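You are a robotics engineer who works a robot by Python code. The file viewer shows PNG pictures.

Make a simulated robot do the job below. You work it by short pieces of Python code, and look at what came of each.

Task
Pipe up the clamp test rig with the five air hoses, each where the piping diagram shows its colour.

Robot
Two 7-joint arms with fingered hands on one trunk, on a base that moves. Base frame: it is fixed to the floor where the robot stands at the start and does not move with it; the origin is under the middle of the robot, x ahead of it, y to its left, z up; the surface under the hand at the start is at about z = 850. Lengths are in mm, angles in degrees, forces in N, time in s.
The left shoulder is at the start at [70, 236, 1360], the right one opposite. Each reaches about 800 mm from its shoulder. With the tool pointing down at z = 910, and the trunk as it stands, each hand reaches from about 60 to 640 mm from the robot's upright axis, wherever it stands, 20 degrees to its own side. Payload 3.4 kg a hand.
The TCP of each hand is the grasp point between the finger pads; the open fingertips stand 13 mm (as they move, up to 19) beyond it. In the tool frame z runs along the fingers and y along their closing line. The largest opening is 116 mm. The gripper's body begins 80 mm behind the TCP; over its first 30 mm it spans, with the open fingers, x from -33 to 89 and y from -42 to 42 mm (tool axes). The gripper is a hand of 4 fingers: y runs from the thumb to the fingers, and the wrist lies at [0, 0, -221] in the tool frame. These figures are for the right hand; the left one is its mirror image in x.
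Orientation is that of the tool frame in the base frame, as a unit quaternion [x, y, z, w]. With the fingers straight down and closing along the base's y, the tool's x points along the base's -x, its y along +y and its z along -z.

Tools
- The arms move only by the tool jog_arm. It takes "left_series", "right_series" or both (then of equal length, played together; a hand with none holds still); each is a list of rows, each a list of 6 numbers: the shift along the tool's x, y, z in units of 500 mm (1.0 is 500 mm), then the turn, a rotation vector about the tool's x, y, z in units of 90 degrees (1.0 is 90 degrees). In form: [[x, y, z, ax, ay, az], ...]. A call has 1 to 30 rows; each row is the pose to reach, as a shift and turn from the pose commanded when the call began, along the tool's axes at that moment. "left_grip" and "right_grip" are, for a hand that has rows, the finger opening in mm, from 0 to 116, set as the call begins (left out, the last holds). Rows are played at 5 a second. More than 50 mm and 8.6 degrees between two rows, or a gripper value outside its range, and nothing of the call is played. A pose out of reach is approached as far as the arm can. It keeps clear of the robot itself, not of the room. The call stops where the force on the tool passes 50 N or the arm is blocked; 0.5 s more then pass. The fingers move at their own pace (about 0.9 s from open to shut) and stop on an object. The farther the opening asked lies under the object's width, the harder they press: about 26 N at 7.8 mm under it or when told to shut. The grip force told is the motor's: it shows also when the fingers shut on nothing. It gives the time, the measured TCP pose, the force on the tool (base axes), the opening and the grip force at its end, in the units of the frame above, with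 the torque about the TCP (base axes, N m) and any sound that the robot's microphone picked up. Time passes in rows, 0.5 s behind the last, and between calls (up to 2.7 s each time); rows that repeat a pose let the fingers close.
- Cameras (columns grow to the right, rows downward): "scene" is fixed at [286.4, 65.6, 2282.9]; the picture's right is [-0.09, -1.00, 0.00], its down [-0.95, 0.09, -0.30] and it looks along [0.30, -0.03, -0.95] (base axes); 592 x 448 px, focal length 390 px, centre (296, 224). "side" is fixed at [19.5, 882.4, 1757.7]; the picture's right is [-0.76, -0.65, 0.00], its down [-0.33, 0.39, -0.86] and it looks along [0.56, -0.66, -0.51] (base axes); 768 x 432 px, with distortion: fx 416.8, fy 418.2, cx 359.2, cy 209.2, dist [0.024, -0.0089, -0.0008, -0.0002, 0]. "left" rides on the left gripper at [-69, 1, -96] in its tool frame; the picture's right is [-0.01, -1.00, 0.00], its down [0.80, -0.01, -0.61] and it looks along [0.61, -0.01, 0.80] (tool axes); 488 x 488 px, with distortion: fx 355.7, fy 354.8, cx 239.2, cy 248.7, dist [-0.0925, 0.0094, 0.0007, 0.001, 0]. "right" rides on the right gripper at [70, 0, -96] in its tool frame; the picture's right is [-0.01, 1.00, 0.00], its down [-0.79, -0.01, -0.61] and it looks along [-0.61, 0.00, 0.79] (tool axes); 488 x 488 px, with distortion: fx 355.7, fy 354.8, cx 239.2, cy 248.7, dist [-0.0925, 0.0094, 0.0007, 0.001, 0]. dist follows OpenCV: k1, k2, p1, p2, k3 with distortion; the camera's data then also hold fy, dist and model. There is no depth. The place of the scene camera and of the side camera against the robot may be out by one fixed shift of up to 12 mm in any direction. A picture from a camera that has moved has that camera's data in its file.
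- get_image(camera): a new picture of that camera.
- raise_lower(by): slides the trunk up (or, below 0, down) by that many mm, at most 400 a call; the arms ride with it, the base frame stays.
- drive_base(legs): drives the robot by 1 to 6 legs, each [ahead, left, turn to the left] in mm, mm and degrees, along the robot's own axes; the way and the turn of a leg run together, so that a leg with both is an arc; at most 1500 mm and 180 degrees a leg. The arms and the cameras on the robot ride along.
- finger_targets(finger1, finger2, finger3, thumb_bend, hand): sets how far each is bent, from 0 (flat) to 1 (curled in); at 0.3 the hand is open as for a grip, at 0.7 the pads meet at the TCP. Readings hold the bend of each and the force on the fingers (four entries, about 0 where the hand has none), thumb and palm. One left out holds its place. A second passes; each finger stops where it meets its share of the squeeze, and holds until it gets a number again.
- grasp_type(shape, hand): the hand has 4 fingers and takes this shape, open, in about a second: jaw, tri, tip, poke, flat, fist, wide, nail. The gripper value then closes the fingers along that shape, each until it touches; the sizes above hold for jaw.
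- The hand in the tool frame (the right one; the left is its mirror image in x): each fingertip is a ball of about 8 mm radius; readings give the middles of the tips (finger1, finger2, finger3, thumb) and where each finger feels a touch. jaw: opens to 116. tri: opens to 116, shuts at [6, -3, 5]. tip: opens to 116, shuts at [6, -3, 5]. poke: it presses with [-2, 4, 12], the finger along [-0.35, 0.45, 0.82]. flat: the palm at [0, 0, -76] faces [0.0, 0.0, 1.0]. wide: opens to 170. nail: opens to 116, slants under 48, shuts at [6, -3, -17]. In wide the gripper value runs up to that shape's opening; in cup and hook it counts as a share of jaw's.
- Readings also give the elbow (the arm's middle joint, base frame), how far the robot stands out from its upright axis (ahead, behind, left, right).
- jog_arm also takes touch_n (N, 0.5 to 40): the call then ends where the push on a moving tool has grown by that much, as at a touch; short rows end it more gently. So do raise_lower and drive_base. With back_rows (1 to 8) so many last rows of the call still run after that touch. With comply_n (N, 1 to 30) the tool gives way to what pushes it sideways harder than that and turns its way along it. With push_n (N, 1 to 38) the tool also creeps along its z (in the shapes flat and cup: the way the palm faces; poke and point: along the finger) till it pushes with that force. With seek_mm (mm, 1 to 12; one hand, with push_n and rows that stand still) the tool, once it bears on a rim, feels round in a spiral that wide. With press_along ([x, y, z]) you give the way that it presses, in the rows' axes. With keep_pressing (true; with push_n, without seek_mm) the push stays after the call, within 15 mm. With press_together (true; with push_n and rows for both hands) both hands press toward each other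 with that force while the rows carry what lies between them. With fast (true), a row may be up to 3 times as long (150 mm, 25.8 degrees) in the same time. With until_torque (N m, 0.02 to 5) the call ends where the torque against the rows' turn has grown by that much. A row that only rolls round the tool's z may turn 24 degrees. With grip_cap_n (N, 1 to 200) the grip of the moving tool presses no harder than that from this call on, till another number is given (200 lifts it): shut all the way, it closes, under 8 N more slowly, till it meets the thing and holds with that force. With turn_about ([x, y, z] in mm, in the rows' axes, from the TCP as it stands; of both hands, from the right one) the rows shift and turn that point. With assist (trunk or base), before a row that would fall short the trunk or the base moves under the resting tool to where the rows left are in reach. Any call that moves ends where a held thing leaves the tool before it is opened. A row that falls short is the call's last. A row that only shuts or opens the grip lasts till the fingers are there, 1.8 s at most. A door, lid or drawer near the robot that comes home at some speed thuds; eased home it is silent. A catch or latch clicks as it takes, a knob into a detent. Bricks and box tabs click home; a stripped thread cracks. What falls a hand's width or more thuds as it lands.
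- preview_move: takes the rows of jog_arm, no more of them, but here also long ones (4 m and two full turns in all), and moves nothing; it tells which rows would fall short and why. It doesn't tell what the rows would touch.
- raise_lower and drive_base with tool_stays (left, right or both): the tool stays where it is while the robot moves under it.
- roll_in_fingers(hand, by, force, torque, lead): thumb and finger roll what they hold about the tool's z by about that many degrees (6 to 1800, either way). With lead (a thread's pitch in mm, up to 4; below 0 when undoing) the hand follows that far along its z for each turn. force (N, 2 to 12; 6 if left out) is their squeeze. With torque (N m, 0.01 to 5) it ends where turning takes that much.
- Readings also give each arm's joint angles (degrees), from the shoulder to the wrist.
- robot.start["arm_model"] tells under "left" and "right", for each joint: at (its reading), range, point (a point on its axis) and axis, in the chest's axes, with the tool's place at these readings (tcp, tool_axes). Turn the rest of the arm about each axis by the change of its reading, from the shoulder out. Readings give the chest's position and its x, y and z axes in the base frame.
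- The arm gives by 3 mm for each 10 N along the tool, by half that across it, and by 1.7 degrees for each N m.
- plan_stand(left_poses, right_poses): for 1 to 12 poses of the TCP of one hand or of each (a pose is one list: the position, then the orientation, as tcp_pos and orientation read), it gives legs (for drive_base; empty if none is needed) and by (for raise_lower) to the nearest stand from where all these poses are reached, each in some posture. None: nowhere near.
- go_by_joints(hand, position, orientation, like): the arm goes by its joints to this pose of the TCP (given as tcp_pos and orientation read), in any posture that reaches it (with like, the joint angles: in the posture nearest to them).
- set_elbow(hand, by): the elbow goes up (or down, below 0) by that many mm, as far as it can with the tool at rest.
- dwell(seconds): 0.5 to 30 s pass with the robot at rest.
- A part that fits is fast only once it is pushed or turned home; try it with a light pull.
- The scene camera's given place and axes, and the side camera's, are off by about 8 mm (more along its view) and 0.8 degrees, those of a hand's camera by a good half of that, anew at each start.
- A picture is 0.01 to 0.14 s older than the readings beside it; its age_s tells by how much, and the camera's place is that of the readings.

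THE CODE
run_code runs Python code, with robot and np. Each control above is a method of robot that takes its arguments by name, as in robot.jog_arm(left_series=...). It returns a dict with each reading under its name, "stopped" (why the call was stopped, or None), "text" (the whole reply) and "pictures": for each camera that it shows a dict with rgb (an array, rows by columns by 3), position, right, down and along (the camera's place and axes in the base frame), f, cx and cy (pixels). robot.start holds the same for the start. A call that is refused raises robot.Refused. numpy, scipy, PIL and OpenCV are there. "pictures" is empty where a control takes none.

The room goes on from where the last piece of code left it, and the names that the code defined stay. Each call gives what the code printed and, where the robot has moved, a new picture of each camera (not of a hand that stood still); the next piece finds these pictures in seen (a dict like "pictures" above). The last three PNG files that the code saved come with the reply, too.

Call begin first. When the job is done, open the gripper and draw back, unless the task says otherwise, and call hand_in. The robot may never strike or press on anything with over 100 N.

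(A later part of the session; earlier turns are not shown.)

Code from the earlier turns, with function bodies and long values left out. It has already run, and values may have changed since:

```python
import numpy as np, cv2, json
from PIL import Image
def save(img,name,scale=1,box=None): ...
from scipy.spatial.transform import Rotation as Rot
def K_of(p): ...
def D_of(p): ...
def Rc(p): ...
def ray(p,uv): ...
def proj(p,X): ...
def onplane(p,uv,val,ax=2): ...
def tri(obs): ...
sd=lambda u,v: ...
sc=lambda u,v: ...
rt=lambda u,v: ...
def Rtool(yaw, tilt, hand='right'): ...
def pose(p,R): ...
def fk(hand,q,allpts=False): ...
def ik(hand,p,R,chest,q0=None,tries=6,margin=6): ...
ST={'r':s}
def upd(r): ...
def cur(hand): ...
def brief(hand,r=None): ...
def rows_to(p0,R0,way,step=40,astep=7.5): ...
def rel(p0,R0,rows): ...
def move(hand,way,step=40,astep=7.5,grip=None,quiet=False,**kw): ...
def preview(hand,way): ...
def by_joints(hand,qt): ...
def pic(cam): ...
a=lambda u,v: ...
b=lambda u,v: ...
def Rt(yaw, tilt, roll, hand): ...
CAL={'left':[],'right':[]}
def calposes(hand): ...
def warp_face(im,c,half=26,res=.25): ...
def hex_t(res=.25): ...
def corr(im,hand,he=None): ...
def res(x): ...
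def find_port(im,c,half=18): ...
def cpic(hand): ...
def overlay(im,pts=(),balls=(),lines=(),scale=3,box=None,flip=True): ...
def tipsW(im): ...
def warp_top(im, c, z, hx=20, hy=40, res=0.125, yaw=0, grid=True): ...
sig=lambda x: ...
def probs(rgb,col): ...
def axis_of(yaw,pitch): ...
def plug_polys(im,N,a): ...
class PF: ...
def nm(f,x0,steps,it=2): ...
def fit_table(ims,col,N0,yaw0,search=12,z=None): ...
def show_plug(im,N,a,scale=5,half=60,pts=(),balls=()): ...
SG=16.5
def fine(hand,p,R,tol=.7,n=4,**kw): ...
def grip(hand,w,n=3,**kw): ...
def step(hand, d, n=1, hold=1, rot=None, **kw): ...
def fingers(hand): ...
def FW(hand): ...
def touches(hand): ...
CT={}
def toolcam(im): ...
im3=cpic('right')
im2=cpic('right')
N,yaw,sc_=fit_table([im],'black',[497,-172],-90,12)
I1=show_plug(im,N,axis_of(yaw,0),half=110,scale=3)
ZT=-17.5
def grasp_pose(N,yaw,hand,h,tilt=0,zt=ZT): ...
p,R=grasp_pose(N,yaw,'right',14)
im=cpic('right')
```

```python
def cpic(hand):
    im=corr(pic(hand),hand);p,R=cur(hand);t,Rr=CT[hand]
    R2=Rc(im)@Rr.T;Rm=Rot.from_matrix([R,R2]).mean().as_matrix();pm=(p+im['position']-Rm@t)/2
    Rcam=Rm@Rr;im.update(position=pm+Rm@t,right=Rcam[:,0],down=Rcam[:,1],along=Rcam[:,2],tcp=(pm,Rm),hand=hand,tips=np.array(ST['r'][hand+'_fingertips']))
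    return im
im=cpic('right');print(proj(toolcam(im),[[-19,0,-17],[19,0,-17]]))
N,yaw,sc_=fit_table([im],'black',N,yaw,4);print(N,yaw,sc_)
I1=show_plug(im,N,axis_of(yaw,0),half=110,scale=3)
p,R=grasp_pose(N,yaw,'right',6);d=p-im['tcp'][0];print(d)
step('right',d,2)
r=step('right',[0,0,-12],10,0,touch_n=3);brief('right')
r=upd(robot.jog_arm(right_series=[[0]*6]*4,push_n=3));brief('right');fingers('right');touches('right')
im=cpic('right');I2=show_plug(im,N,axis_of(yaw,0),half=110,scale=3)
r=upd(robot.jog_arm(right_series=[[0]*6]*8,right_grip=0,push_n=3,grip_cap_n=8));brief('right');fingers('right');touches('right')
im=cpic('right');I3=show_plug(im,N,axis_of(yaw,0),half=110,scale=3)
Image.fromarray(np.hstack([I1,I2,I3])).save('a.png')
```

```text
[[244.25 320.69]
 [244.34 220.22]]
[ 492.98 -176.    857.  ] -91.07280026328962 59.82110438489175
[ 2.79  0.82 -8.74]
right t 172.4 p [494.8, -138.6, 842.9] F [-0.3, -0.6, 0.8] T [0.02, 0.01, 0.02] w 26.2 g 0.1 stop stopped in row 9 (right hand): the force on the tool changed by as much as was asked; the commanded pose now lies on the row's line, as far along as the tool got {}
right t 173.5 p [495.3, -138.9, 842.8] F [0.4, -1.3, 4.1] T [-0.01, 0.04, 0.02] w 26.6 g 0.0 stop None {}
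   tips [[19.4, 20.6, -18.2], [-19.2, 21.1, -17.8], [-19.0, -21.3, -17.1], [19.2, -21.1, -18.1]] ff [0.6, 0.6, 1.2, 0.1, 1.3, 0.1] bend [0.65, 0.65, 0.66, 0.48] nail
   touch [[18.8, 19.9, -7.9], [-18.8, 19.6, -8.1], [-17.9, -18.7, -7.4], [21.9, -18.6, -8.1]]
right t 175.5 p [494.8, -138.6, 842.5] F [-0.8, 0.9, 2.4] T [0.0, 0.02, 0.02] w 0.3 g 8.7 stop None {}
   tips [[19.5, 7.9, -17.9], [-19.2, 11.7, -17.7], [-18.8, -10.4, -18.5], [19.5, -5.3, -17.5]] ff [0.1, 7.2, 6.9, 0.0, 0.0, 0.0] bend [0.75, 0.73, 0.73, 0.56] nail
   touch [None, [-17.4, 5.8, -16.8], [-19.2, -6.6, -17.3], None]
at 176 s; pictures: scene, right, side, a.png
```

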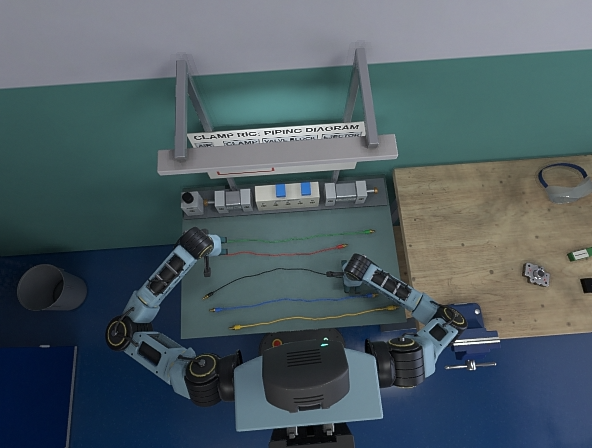

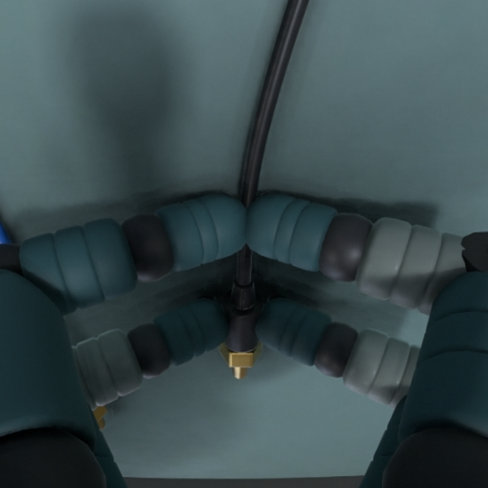

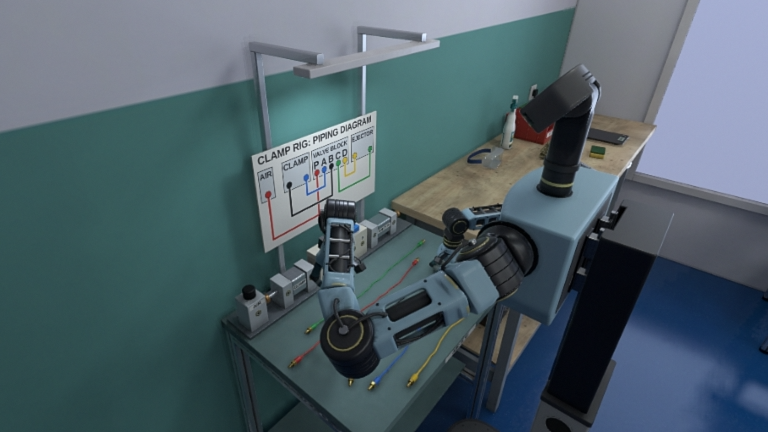

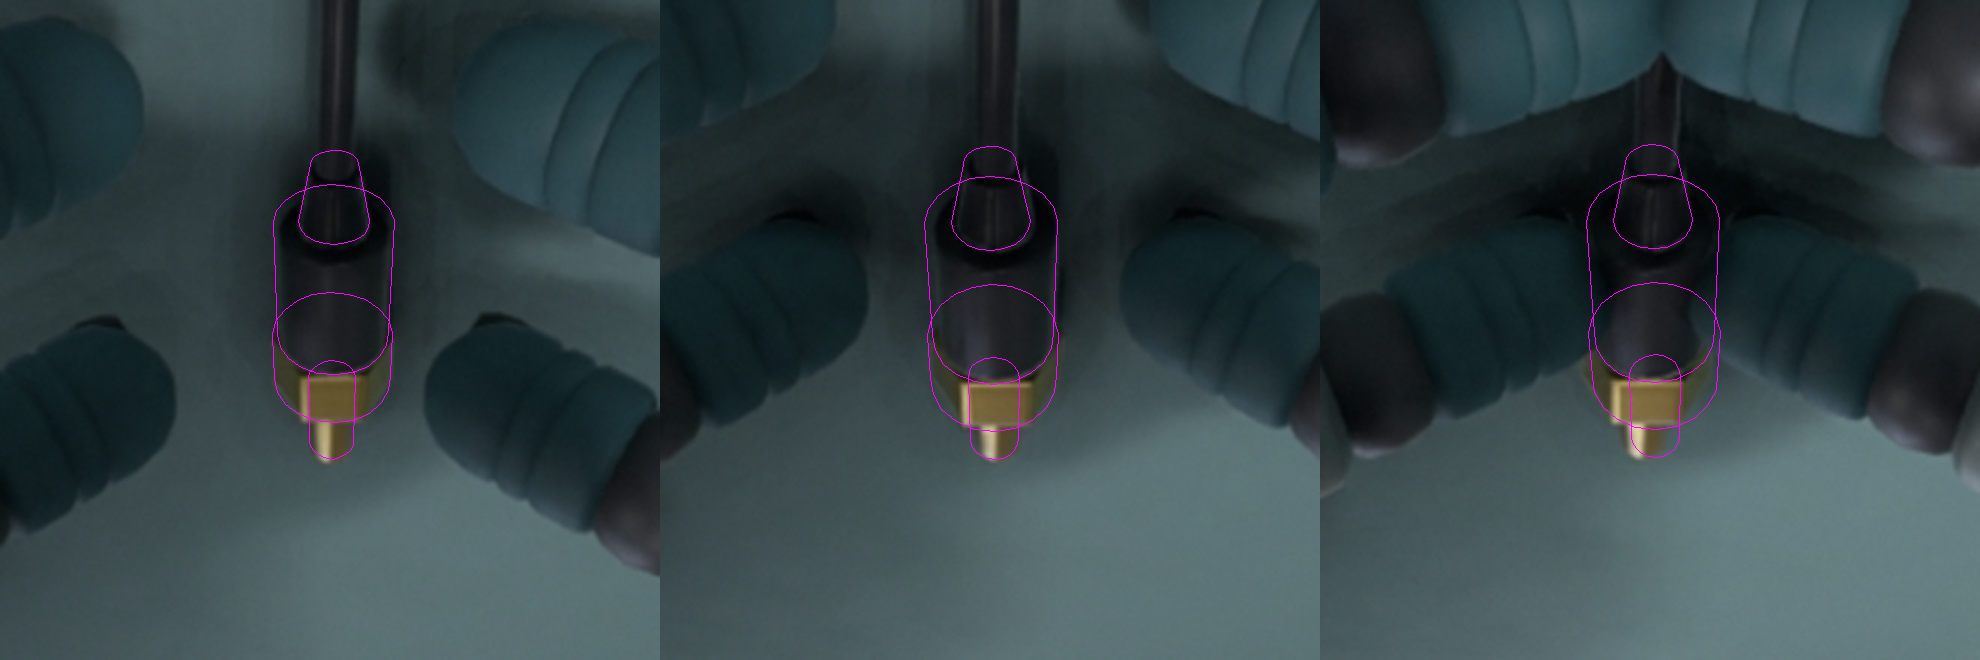

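```python
def st(hand):brief(hand);fingers(hand);touches(hand)
def crop(im,box=(150,190,340,410),sc=2.5): return cv2.resize(im['rgb'][box[1]:box[3],box[0]:box[2]],None,fx=sc,fy=sc,interpolation=cv2.INTER_CUBIC)
T=[]
step('right',[0,0,16],2,1);st('right');T.append(crop(cpic('right')))
upd(robot.dwell(seconds=6));st('right');T.append(crop(cpic('right')))
grip('right',0,8,grip_cap_n=20);st('right');T.append(crop(cpic('right')))
upd(robot.dwell(seconds=8));st('right');T.append(crop(cpic('right')))
Image.fromarray(np.hstack(T)).save('a.png')
```

```text
right t 176.4 p [495.0, -139.7, 857.7] F [1.1, -0.1, -0.6] T [0.01, 0.01, -0.01] w 0.3 g 7.6 stop None {}
   tips [[19.5, 7.9, -17.9], [-19.2, 11.7, -17.7], [-18.8, -10.4, -18.5], [19.5, -5.3, -17.5]] ff [0.1, 6.2, 6.3, 0.1, 0.0, 0.0] bend [0.75, 0.73, 0.73, 0.56] nail
   touch [None, [-18.7, 6.2, -16.2], [-18.5, -6.2, -16.3], None]
right t 182.4 p [494.9, -140.0, 857.6] F [0.6, -0.7, 0.5] T [0.01, -0.01, 0.06] w 0.3 g 7.4 stop None {}
   tips [[19.5, 7.9, -17.9], [-19.2, 11.7, -17.7], [-18.8, -10.4, -18.5], [19.5, -5.3, -17.5]] ff [0.0, 6.3, 6.3, 0.0, 0.0, 0.0] bend [0.75, 0.73, 0.73, 0.56] nail
   touch [None, [-17.7, 6.6, -15.9], [-19.1, -6.1, -16.8], None]
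right t 184.2 p [494.9, -140.0, 857.7] F [0.2, -0.1, 0.1] T [-0.01, 0.01, -0.03] w 0.1 g 9.0 stop None {}
   tips [[19.1, 6.7, -16.1], [-18.6, 5.8, -19.8], [-18.9, -5.9, -20.4], [19.5, -5.3, -17.5]] ff [0.1, 0.0, 0.1, 0.0, 0.1, 0.0] bend [0.75, 0.77, 0.77, 0.57] nail
   touch [None, [-17.7, 6.6, -15.9], [-19.1, -6.1, -16.8], None]
right t 192.2 p [494.9, -140.0, 857.7] F [-0.1, 0.1, -0.9] T [0.01, -0.03, 0.02] w 0.1 g 9.5 stop None {}
   tips [[19.1, 6.7, -16.1], [-18.6, 5.8, -19.8], [-18.9, -5.9, -20.4], [19.5, -5.3, -17.5]] ff [0.1, 0.0, 0.0, 0.1, 0.0, 0.0] bend [0.75, 0.77, 0.77, 0.57] nail
   touch [None, [-17.7, 6.6, -15.9], [-19.1, -6.1, -16.8], None]
at 192 s; pictures: scene, right, side, a.png
```

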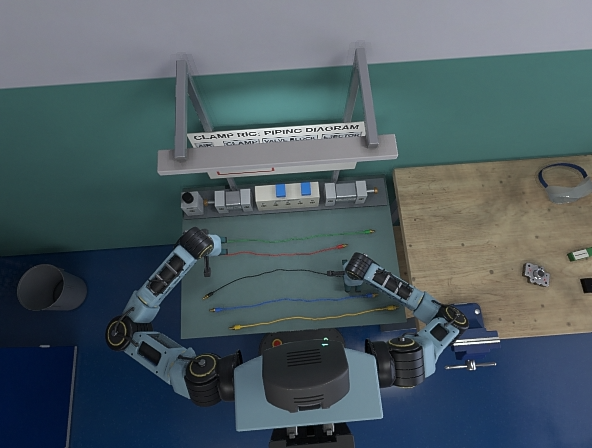

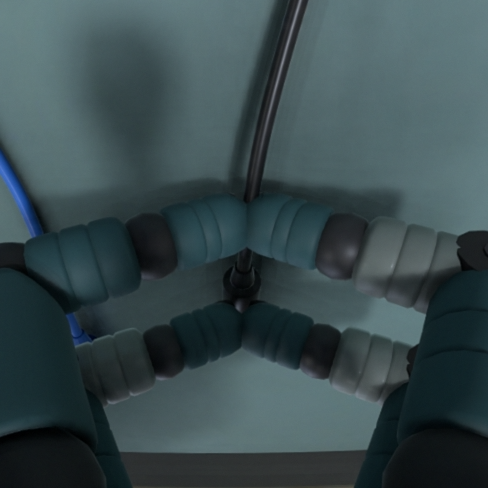

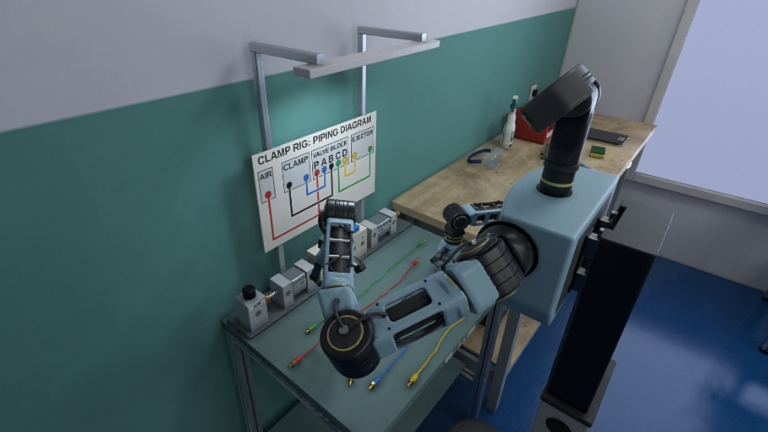

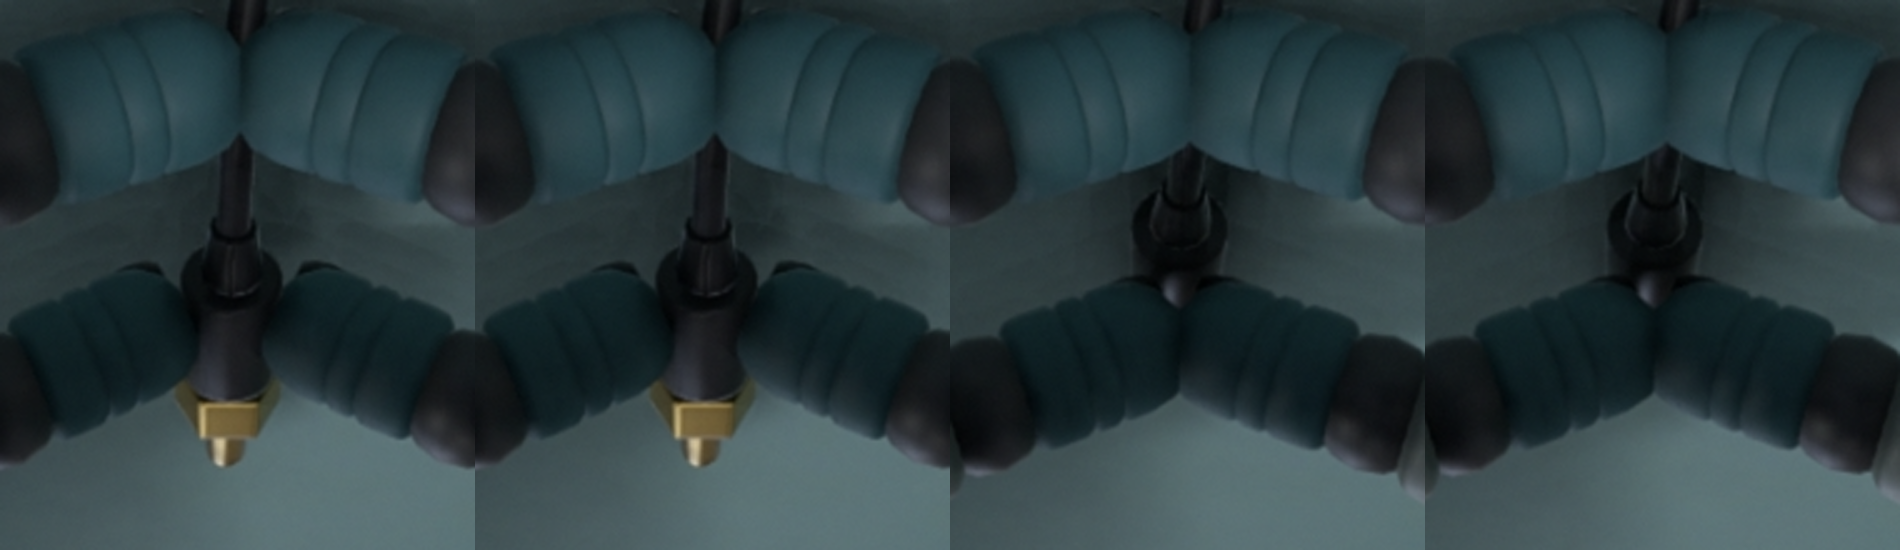

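```python
for h,dy in(('right',0.9),):
    t,Rr=CT[h];CT[h]=(t+np.array([0,dy,0]),Rr)
step('right',[0,0,-9],2);grip('right',26,4);step('right',[0,0,60],3)
r=upd(robot.grasp_type(shape='tip',hand='right'));grip('right',25,5)
ZTS={'tip':4.6,'nail':-17.7}
def approach(hand,col,N,yaw,shape='tip',tilt=-2,search=8,h0=40,rear=None):
    zt=ZTS[shape];T=[]
    p,R=grasp_pose(N,yaw,hand,h0,tilt,zt);r=move(hand,[(p,R)],step=25,astep=6,quiet=True)
    im=cpic(hand);N,yaw,sc_=fit_table([im],col,N,yaw,search);print('fit1',N,round(yaw,1),round(sc_));T.append(show_plug(im,N,axis_of(yaw,0),half=80,scale=3))
    p,R=grasp_pose(N,yaw,hand,15,tilt,zt);r=move(hand,[(p,R)],step=15,astep=4,quiet=True)
    if r['stopped']:print('STOP',r['stopped'])
    im=cpic(hand);N,yaw,sc_=fit_table([im],col,N,yaw,0);print('fit2',N,round(yaw,1),round(sc_));T.append(show_plug(im,N,axis_of(yaw,0),half=80,scale=3))
    return N,yaw,im,T
def descend(hand,col,N,yaw,im,shape='tip',tilt=-2,cap=7,push=4):
    p,R=grasp_pose(N,yaw,hand,5,tilt,ZTS[shape]);d=p-im['tcp'][0];rot=np.degrees(Rot.from_matrix(R@im['tcp'][1].T).as_rotvec());print('d',d,'rot',rot)
    step(hand,d,2,rot=rot)
    r=step(hand,[0,0,-11],9,0,touch_n=3);brief(hand)
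    upd(robot.jog_arm(**{hand+'_series':[[0]*6]*4},push_n=push));st(hand)
    upd(robot.jog_arm(**{hand+'_series':[[0]*6]*10,hand+'_grip':0},push_n=push,grip_cap_n=cap));st(hand)
    return cpic(hand)
N,yaw,im,T=approach('right','black',N,yaw)
im=descend('right','black',N,yaw,im)
T2=[crop(im,(150,160,340,380))]
step('right',[0,0,16],2,1);st('right');T2.append(crop(cpic('right'),(150,160,340,380)))
upd(robot.dwell(seconds=8));st('right');T2.append(crop(cpic('right'),(150,160,340,380)))
Image.fromarray(np.hstack(T)).save('a.png');Image.fromarray(np.hstack(T2)).save('b.png')
```

```text
fit1 [ 492.65 -176.48  857.  ] -91.3 169
fit2 [ 492.05 -176.41  857.  ] -92.9 95
d [ 2.24  1.5  -8.76] rot [ 0.02 -0.17 -1.5 ]
right t 205.8 p [494.0, -140.7, 864.4] F [0.4, -0.2, 2.1] T [-0.05, 0.03, 0.0] w 25.9 g 0.1 stop stopped in row 9 (right hand): the force on the tool changed by as much as was asked; the commanded pose now lies on the row's line, as far along as the tool got {}
right t 206.8 p [493.9, -138.9, 864.5] F [-0.3, -1.1, 3.9] T [-0.11, 0.1, 0.01] w 25.4 g 0.1 stop None {}
   tips [[18.9, 19.8, 5.1], [-19.3, 21.2, 5.4], [-18.7, -20.2, 4.7], [18.5, -20.9, 3.3]] ff [0.1, 0.1, 4.6, 0.1, 0.0, 0.0] bend [0.62, 0.61, 0.62, 0.61] tip
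   touch [None, None, [-23.3, -22.1, 13.9], None]
right t 209.8 p [495.9, -138.3, 865.5] F [0.8, 1.0, 3.4] T [-0.03, 0.02, 0.02] w 0.2 g 7.5 stop None {}
   tips [[19.4, 8.9, 6.1], [-18.8, 10.5, 3.9], [-18.6, -11.9, 4.5], [18.0, -9.2, 6.5]] ff [0.4, 7.4, 8.1, 0.0, 1.1, 0.0] bend [0.69, 0.68, 0.67, 0.7] tip
   touch [[13.7, 9.8, 14.8], [-18.8, 6.6, 5.9], [-19.9, -7.4, 7.5], [14.6, -9.8, 14.7]]
right t 210.9 p [496.3, -138.1, 878.8] F [0.0, -0.2, -0.5] T [-0.01, 0.0, 0.02] w 0.2 g 6.7 stop None {}
   tips [[19.4, 8.9, 6.1], [-18.4, 10.9, 4.9], [-19.1, -10.9, 4.3], [18.0, -9.2, 6.5]] ff [0.0, 6.4, 6.3, 0.0, 0.0, 0.0] bend [0.69, 0.68, 0.67, 0.7] tip
   touch [None, [-18.1, 6.1, 5.8], [-19.3, -6.7, 5.7], None]
right t 218.9 p [496.3, -137.9, 878.8] F [0.1, -0.1, -0.3] T [0.01, -0.02, 0.03] w 0.2 g 6.9 stop None {}
   tips [[19.4, 8.9, 6.1], [-18.4, 10.9, 4.9], [-19.1, -10.9, 4.3], [18.0, -9.2, 6.5]] ff [0.0, 6.4, 6.2, 0.1, 0.0, 0.1] bend [0.69, 0.68, 0.67, 0.7] tip
   touch [None, [-17.9, 6.2, 6.4], [-19.2, -7.5, 6.6], None]
at 219 s; pictures: scene, right, side, a.png, b.png
```

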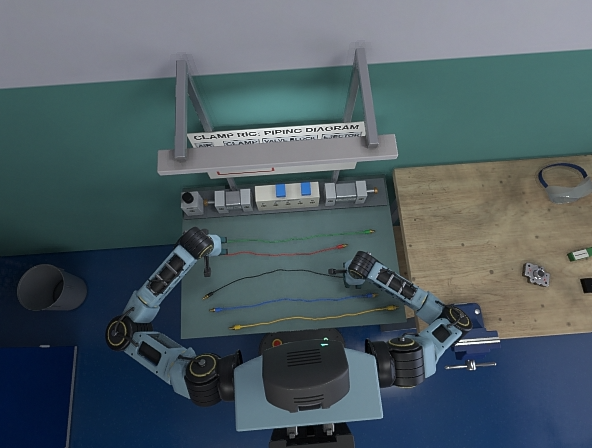

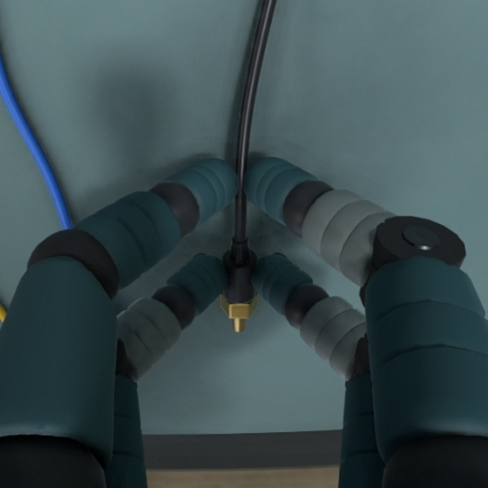

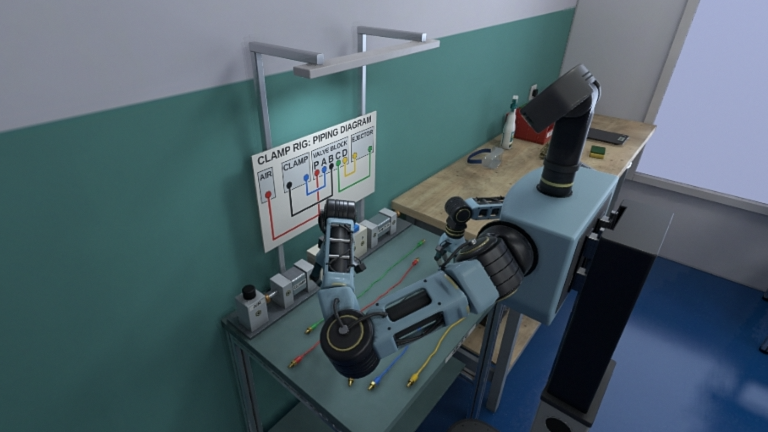

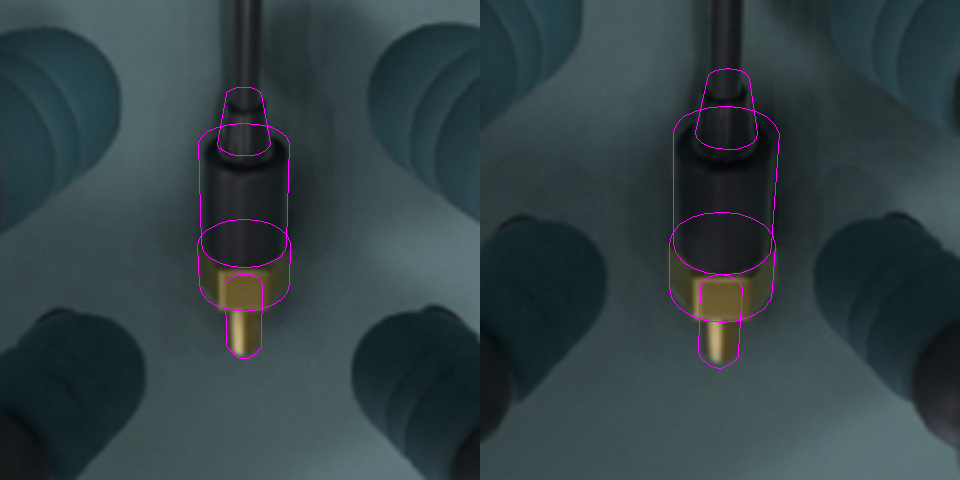

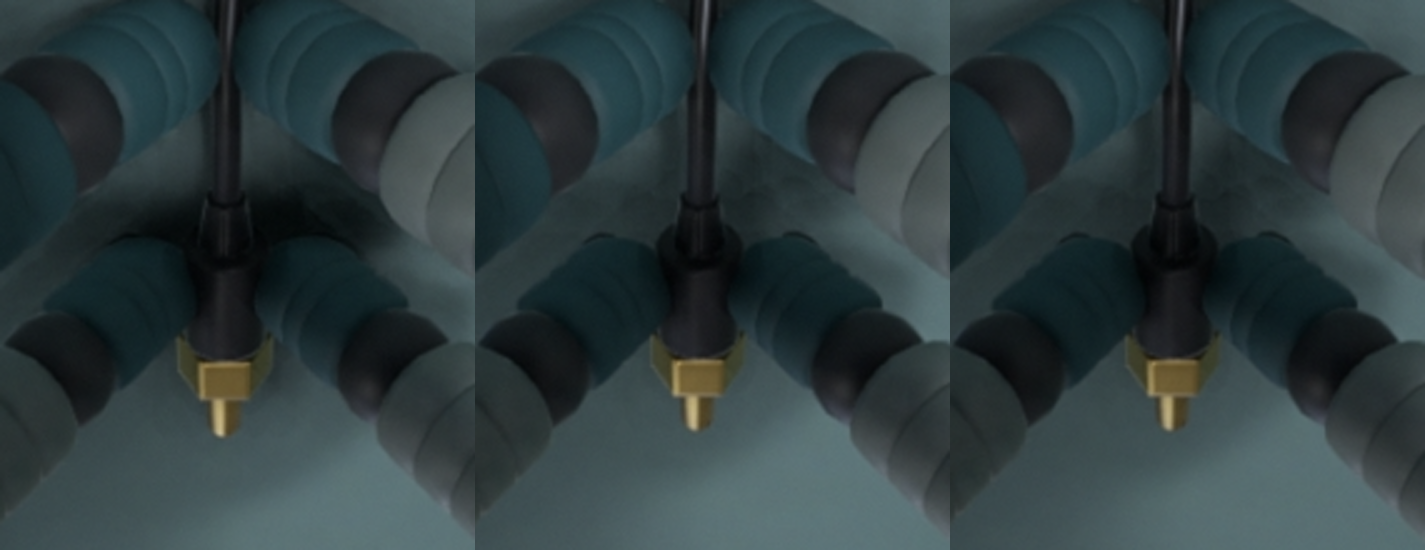

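```python
def putdown(hand):
    r=step(hand,[0,0,-(cur(hand)[0][2]-867)],4);grip(hand,25,4);step(hand,[0,0,60],3)
putdown('right')
N,yaw,im,T=approach('right','red',np.array([612,-138,857.]),-85,search=12)
Image.fromarray(np.hstack(T)).save('a.png')
```

```text
fit1 [ 614.51 -135.61  857.  ] -81.8 433
fit2 [ 614.45 -136.71  857.  ] -82.0 409
at 225 s; pictures: scene, right, side, a.png
```

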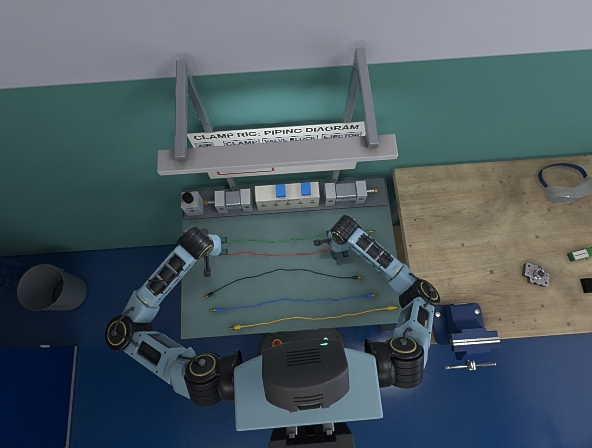

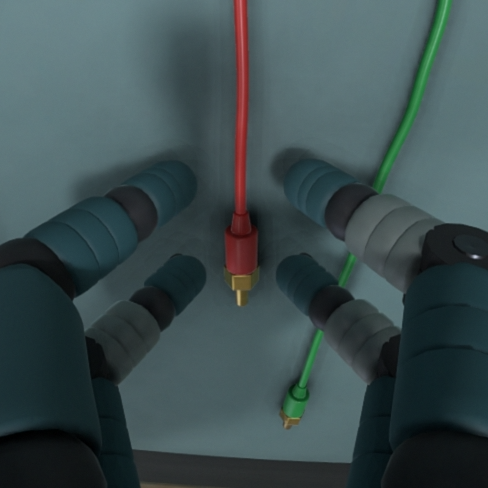

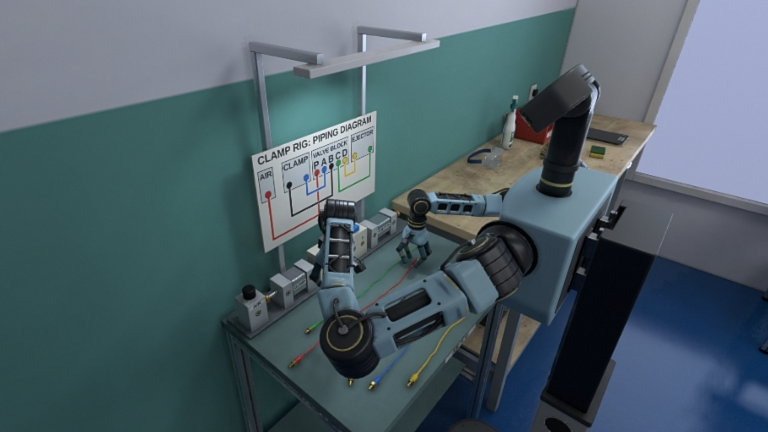

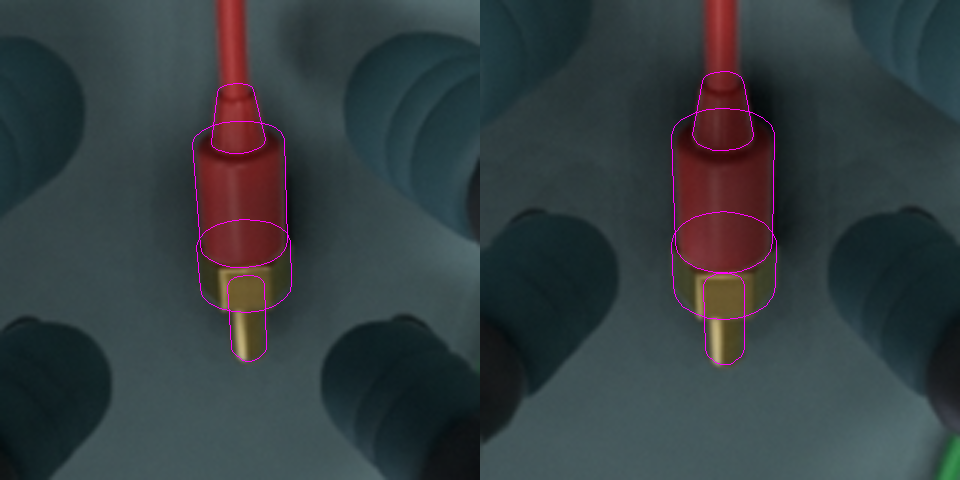

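```python
im=descend('right','red',N,yaw,im,tilt=-3)
BOX=(150,160,340,380)
T2=[crop(im,BOX)]
step('right',[0,0,16],2,0);step('right',[-10,12,42],6,1);st('right');T2.append(crop(cpic('right'),BOX))
p,R=cur('right');move('right',[([590,-70,920],Rtool(-30,0))],step=10,astep=4);st('right');imr=cpic('right');T2.append(crop(imr,BOX))
Image.fromarray(np.hstack(T2)).save('b.png')
for tl in (35,45):
    q,e=ik('left',[600,120,905],Rtool(-90,tl,'left'),np.array(ST['r']['chest position']),q0=ST['r']['left_joint angles'],tries=2);print(q,e)
```

```text
d [  0.07  -0.79 -10.39] rot [ 0.9  -0.07  0.06]
right t 228.1 p [610.3, -101.0, 865.1] F [0.9, 0.1, 0.3] T [0.0, 0.0, -0.02] w 25.5 g 0.0 stop stopped in row 6 (right hand): the force on the tool changed by as much as was asked; the commanded pose now lies on the row's line, as far along as the tool got {}
right t 229.1 p [610.0, -101.2, 864.8] F [-0.1, 0.0, 3.2] T [-0.1, 0.05, 0.02] w 25.5 g 0.1 stop None {}
   tips [[18.6, 20.7, 4.7], [-19.4, 20.7, 3.5], [-19.2, -20.0, 4.1], [19.0, -21.6, 4.9]] ff [0.0, 0.8, 2.7, 0.0, 0.1, 0.1] bend [0.61, 0.61, 0.62, 0.61] tip
   touch [None, [-23.2, 21.9, 13.2], [-22.8, -21.6, 13.9], None]
right t 232.5 p [610.2, -100.8, 864.9] F [0.3, 0.6, 4.7] T [-0.09, -0.02, 0.0] w 1.1 g 6.9 stop None {}
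   tips [[18.7, 7.2, 3.7], [-19.3, 12.4, 3.9], [-18.9, -10.1, 3.6], [17.5, -6.3, 4.0]] ff [0.1, 8.3, 8.0, 0.0, 0.0, 0.0] bend [0.7, 0.67, 0.68, 0.7] tip
   touch [None, [-20.1, 8.2, 7.5], [-20.1, -7.4, 7.5], None]
right t 235.5 p [600.0, -88.6, 920.9] F [0.4, 0.2, -0.1] T [0.0, 0.01, 0.02] w 1.1 g 6.8 stop None {}
   tips [[18.7, 7.2, 3.7], [-19.3, 12.4, 3.9], [-18.9, -10.1, 3.6], [17.5, -6.3, 4.0]] ff [0.1, 6.3, 6.1, 0.0, 0.1, 0.0] bend [0.7, 0.67, 0.68, 0.7] tip
   touch [None, [-19.5, 7.0, 5.7], [-19.3, -5.5, 6.3], None]
right t 239.7 p [590.0, -70.3, 920.4] F [0.0, -0.3, 0.7] T [0.03, -0.05, 0.01] w 0.9 g 7.7 stop None {}
   err [ 0.  -0.3  0.4] 0.4 q [43.8, 32.4, -58.9, 102.4, 52.9, -98.9, -4.0]
right t 239.7 p [590.0, -70.3, 920.4] F [0.0, -0.3, 0.7] T [0.03, -0.05, 0.01] w 0.9 g 7.7 stop None {}
   tips [[18.7, 7.2, 3.7], [-19.3, 12.4, 3.9], [-18.9, -10.1, 3.6], [17.5, -6.3, 4.0]] ff [0.0, 6.1, 5.9, 0.1, 0.0, 0.0] bend [0.7, 0.67, 0.68, 0.7] tip
   touch [None, [-19.3, 6.7, 5.7], [-19.5, -4.4, 5.1], None]
[  43.25   41.88  -64.16   96.12   82.57  -60.79 -140.23] 0.01273782478455243
[  39.     43.82  -61.5    93.21   94.35  -54.98 -152.67] 0.004383604058570114
at 240 s; pictures: scene, right, side, b.png
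```

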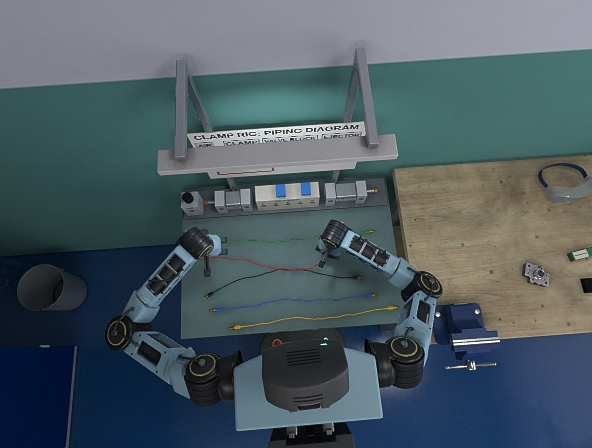

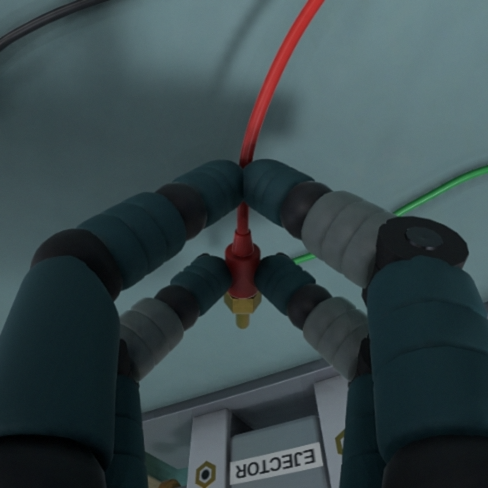

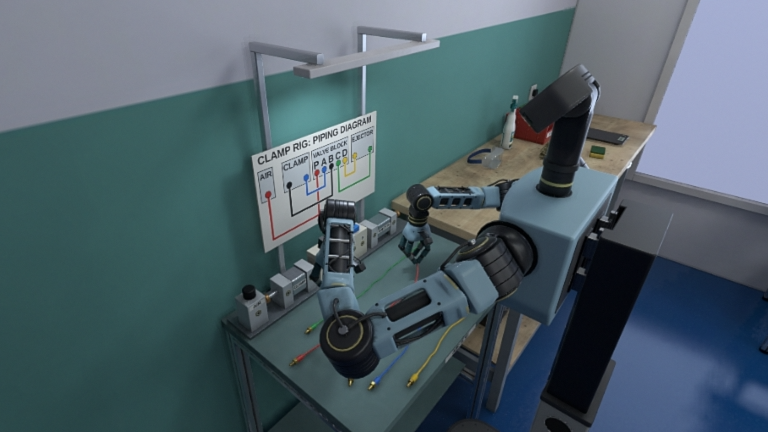

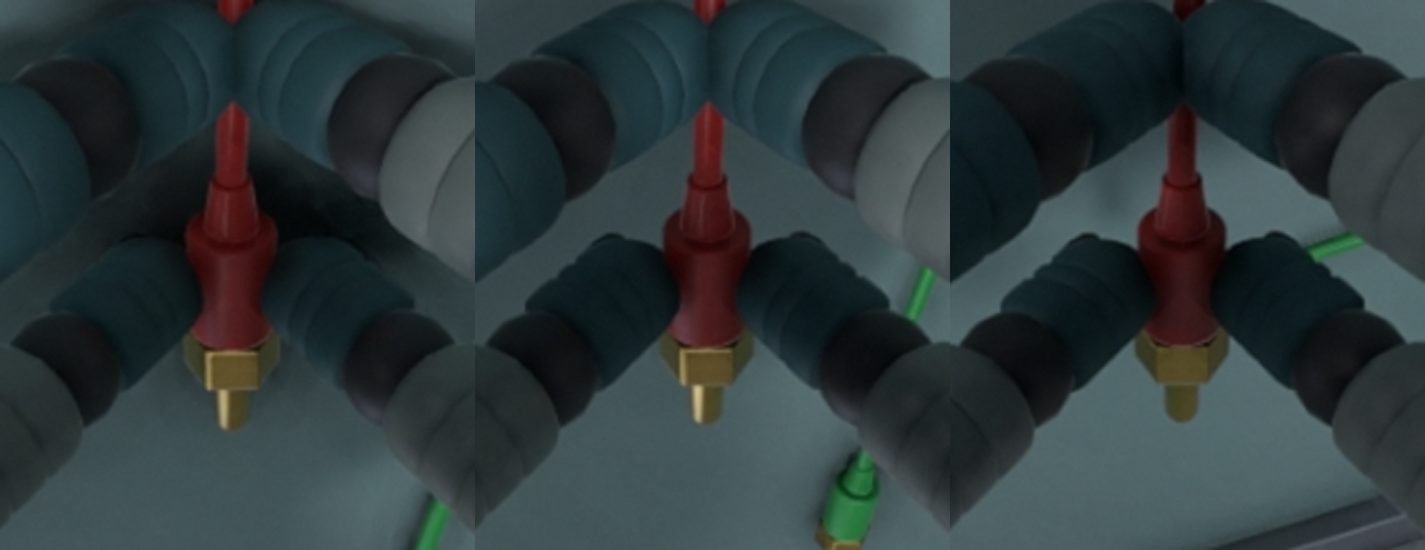

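```python
r=move('left',[([620,220,1000],Rtool(-50,20,'left')),([650,70,915],Rtool(-95,35,'left'))],grip=116,step=30,astep=6)
iml=cpic('left');imr=cpic('right')
def fit_hand(im,col,x0=None,prior=True,others=()):
    # pose of the held plug in the tool frame: pinch point (x fixed at front pair) y,z ; s = nut ahead of pinch ; yaw,pitch (tool)
    hand=im['hand'];p,R=im['tcp'];f=FW(hand)
    def model(x):
        a=np.array([f*np.cos(np.radians(x[4]))*np.cos(np.radians(x[3])),np.sin(np.radians(x[3]))*np.cos(np.radians(x[4])),-np.sin(np.radians(x[4]))])
        return np.array([19*f,x[0],x[1]])+a*x[2],a
    x0=np.array([0,7.3,SG,0,-3.]) if x0 is None else x0
    N0,_=model(x0);pf=[PF(i,col,p+R@N0) for i in (im,*others)]
    def cost(x):
        N,a=model(x);return -sum(q.score(p+R@N,R@a) for q in pf)+(((x[1]-7.3)/1.)**2*3 if prior else 0)
    x,sc_=nm(cost,x0,[1,1,1.5,3,4],3);N,a=model(x);return x,N,a,sc_
x,Nt,at,sc_=fit_hand(imr,'red');print(x,Nt,at,sc_,'tip',Nt+14*at)
p,R=imr['tcp']
T=[show_plug(imr,p+R@Nt,R@at,half=70,scale=4),show_plug(iml,p+R@Nt,R@at,half=56,scale=5,balls=[(t,8) for t in tipsW(imr)])]
Image.fromarray(np.hstack(T)).save('a.png')
```

```text
left t 244.4 p [649.5, 69.1, 915.9] F [0.1, 0.3, 0.8] T [-0.04, -0.03, 0.01] w 115.6 g 0.1 stop None {}
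   err [-0.5 -0.9  0.9] 0.3 q [46.1, 24.9, -57.3, 78.5, 79.1, -70.5, -148.4]
[ 0.44  8.18 16.14  0.01 -3.62] [-35.11   0.44   9.2 ] [-1.    0.    0.06] 286.0986626767087 tip [-49.08   0.44  10.08]
at 244 s; pictures: scene, left, side, a.png
```

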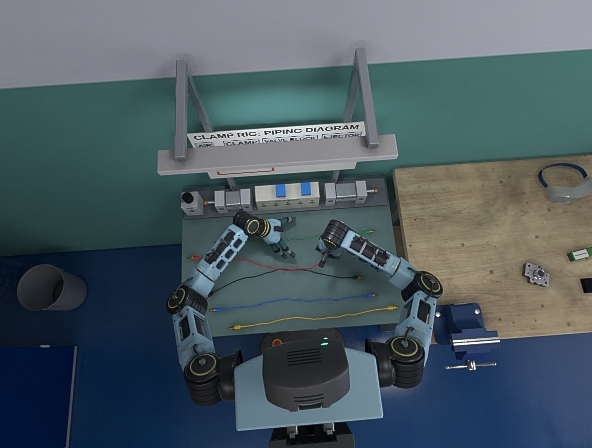

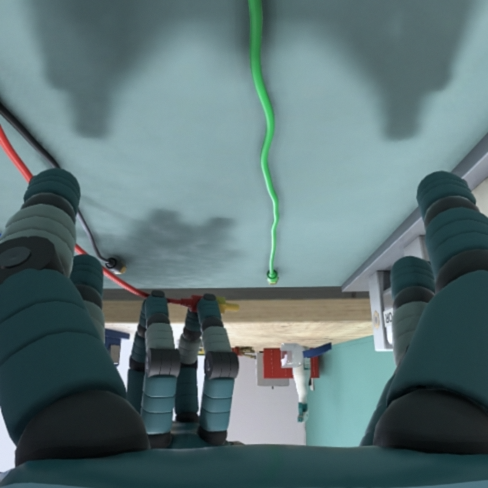

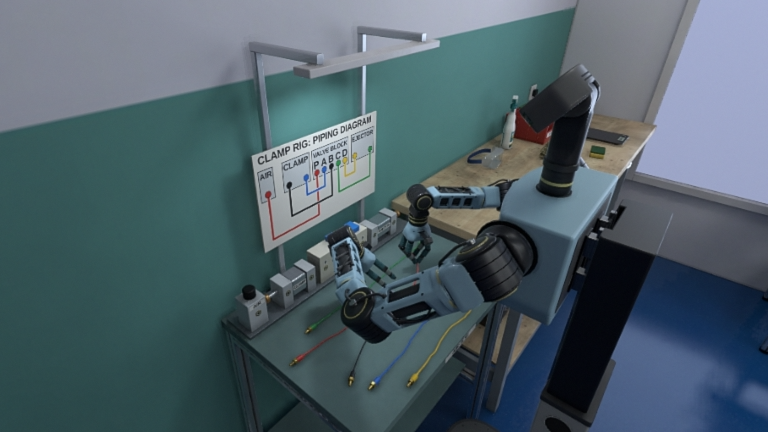

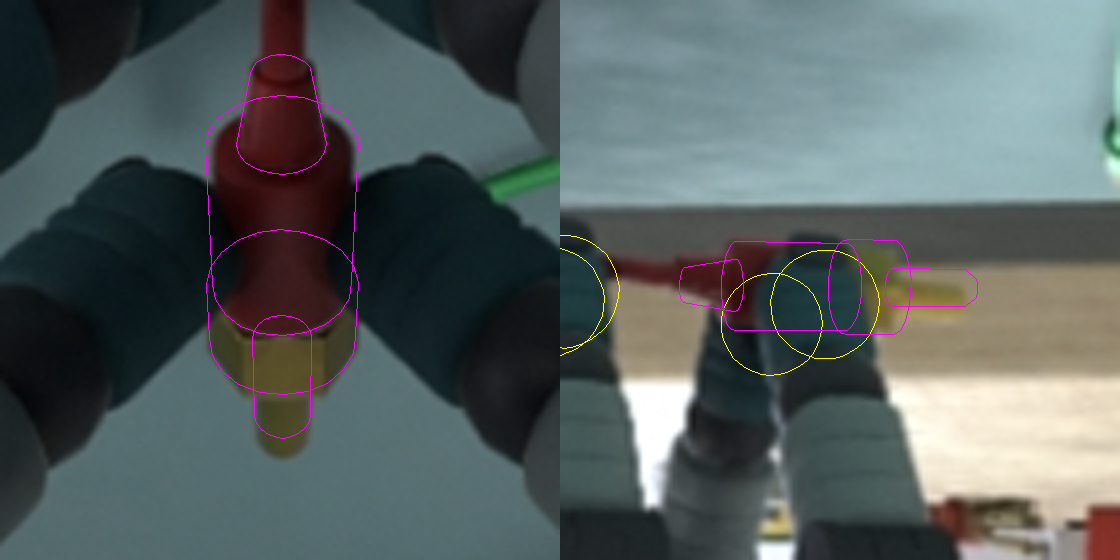

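```python
SEC=[('b',[(0,3),(12.3,3),(13.4,2.4),(14,1.3)]),('b',[(-8,7.2),(0,7.2)]),('c',[(-26,6.4),(-8,6.5)]),('c',[(-34,2.6),(-26,3.9)])]
class PF(PF):
    def __init__(s,im,col,N,S=4,rad=75):
        s.im=im;s.S=S;c=proj(im,N)[0];d=np.linalg.norm(N-im['position']);h=int(rad*356/d*.8)
        s.x0,s.y0=max(0,int(c[0])-h),max(0,int(c[1])-h);crop=im['rgb'][s.y0:int(c[1])+h,s.x0:int(c[0])+h]
        crop=cv2.resize(crop,None,fx=S,fy=S,interpolation=cv2.INTER_CUBIC);b,c_=probs(crop,col)
        f=crop.astype(np.float32)+4;rg,bg=np.log(f[...,0]/f[...,1]),np.log(f[...,2]/f[...,1])
        fin=sig((-rg-.33)/.04)*sig((bg+.1)/.04)*sig((.3-bg)/.04)
        s.b=(2*b-1)*(1-fin);s.c=(2*c_-1)*(1-fin);s.w=(d/356/S)**2
x,Nt,at,sc_=fit_hand(imr,'red',np.array([0,7.3,SG,0,3.]));print(x,Nt,at,sc_,'tip',Nt+14*at)
p,R=imr['tcp']
T=[show_plug(imr,p+R@Nt,R@at,half=70,scale=4),show_plug(iml,p+R@Nt,R@at,half=56,scale=5)]
Image.fromarray(np.hstack(T)).save('a.png')
move('left',[([620,220,1000],Rtool(-50,20,'left')),([600,315,1040],Rtool(0,10,'left'))],step=35,astep=7)
p,R=grasp_pose(np.array([545,-130,857.]),-95,'right',45,-3,4.6)
move('right',[(p,R)],step=10,astep=4);st('right')
putdown('right')
N,yaw,im,T=approach('right','green',np.array([655,-243,857.]),-90,search=12,tilt=-3)
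Image.fromarray(np.hstack(T)).save('b.png')
```

```text
[ 0.46  8.06 16.33 -0.05 -2.44] [-35.32   0.44   8.75] [-1.   -0.    0.04] 326.84784212037476 tip [-49.31   0.43   9.35]
left t 248.3 p [602.7, 316.2, 1040.5] F [0.4, -0.2, -0.6] T [0.02, 0.01, -0.04] w 115.6 g 0.1 stop None {}
   err [2.7 1.2 0.5] 0.4 q [45.6, 59.5, -42.6, 118.6, 67.1, -99.3, -43.7]
right t 252.2 p [548.8, -93.7, 909.0] F [0.2, 0.9, -0.3] T [0.01, 0.03, -0.04] w 0.9 g 7.0 stop None {}
   err [ 0.73  1.2  -1.59] 0.2 q [27.7, 36.6, -46.2, 113.2, 47.5, -100.6, 56.9]
right t 252.2 p [548.8, -93.7, 909.0] F [0.2, 0.9, -0.3] T [0.01, 0.03, -0.04] w 0.9 g 7.0 stop None {}
   tips [[18.7, 7.2, 3.7], [-19.3, 12.4, 3.9], [-18.9, -10.1, 3.6], [17.5, -6.3, 4.0]] ff [0.0, 5.7, 5.7, 0.0, 0.0, 0.0] bend [0.7, 0.67, 0.68, 0.7] tip
   touch [None, [-18.9, 6.9, 7.4], [-19.5, -4.3, 5.8], None]
fit1 [ 660.52 -243.89  857.  ] -88.5 418
fit2 [ 660.27 -243.93  857.  ] -88.4 407
at 260 s; pictures: scene, right, left, side, a.png, b.png
```

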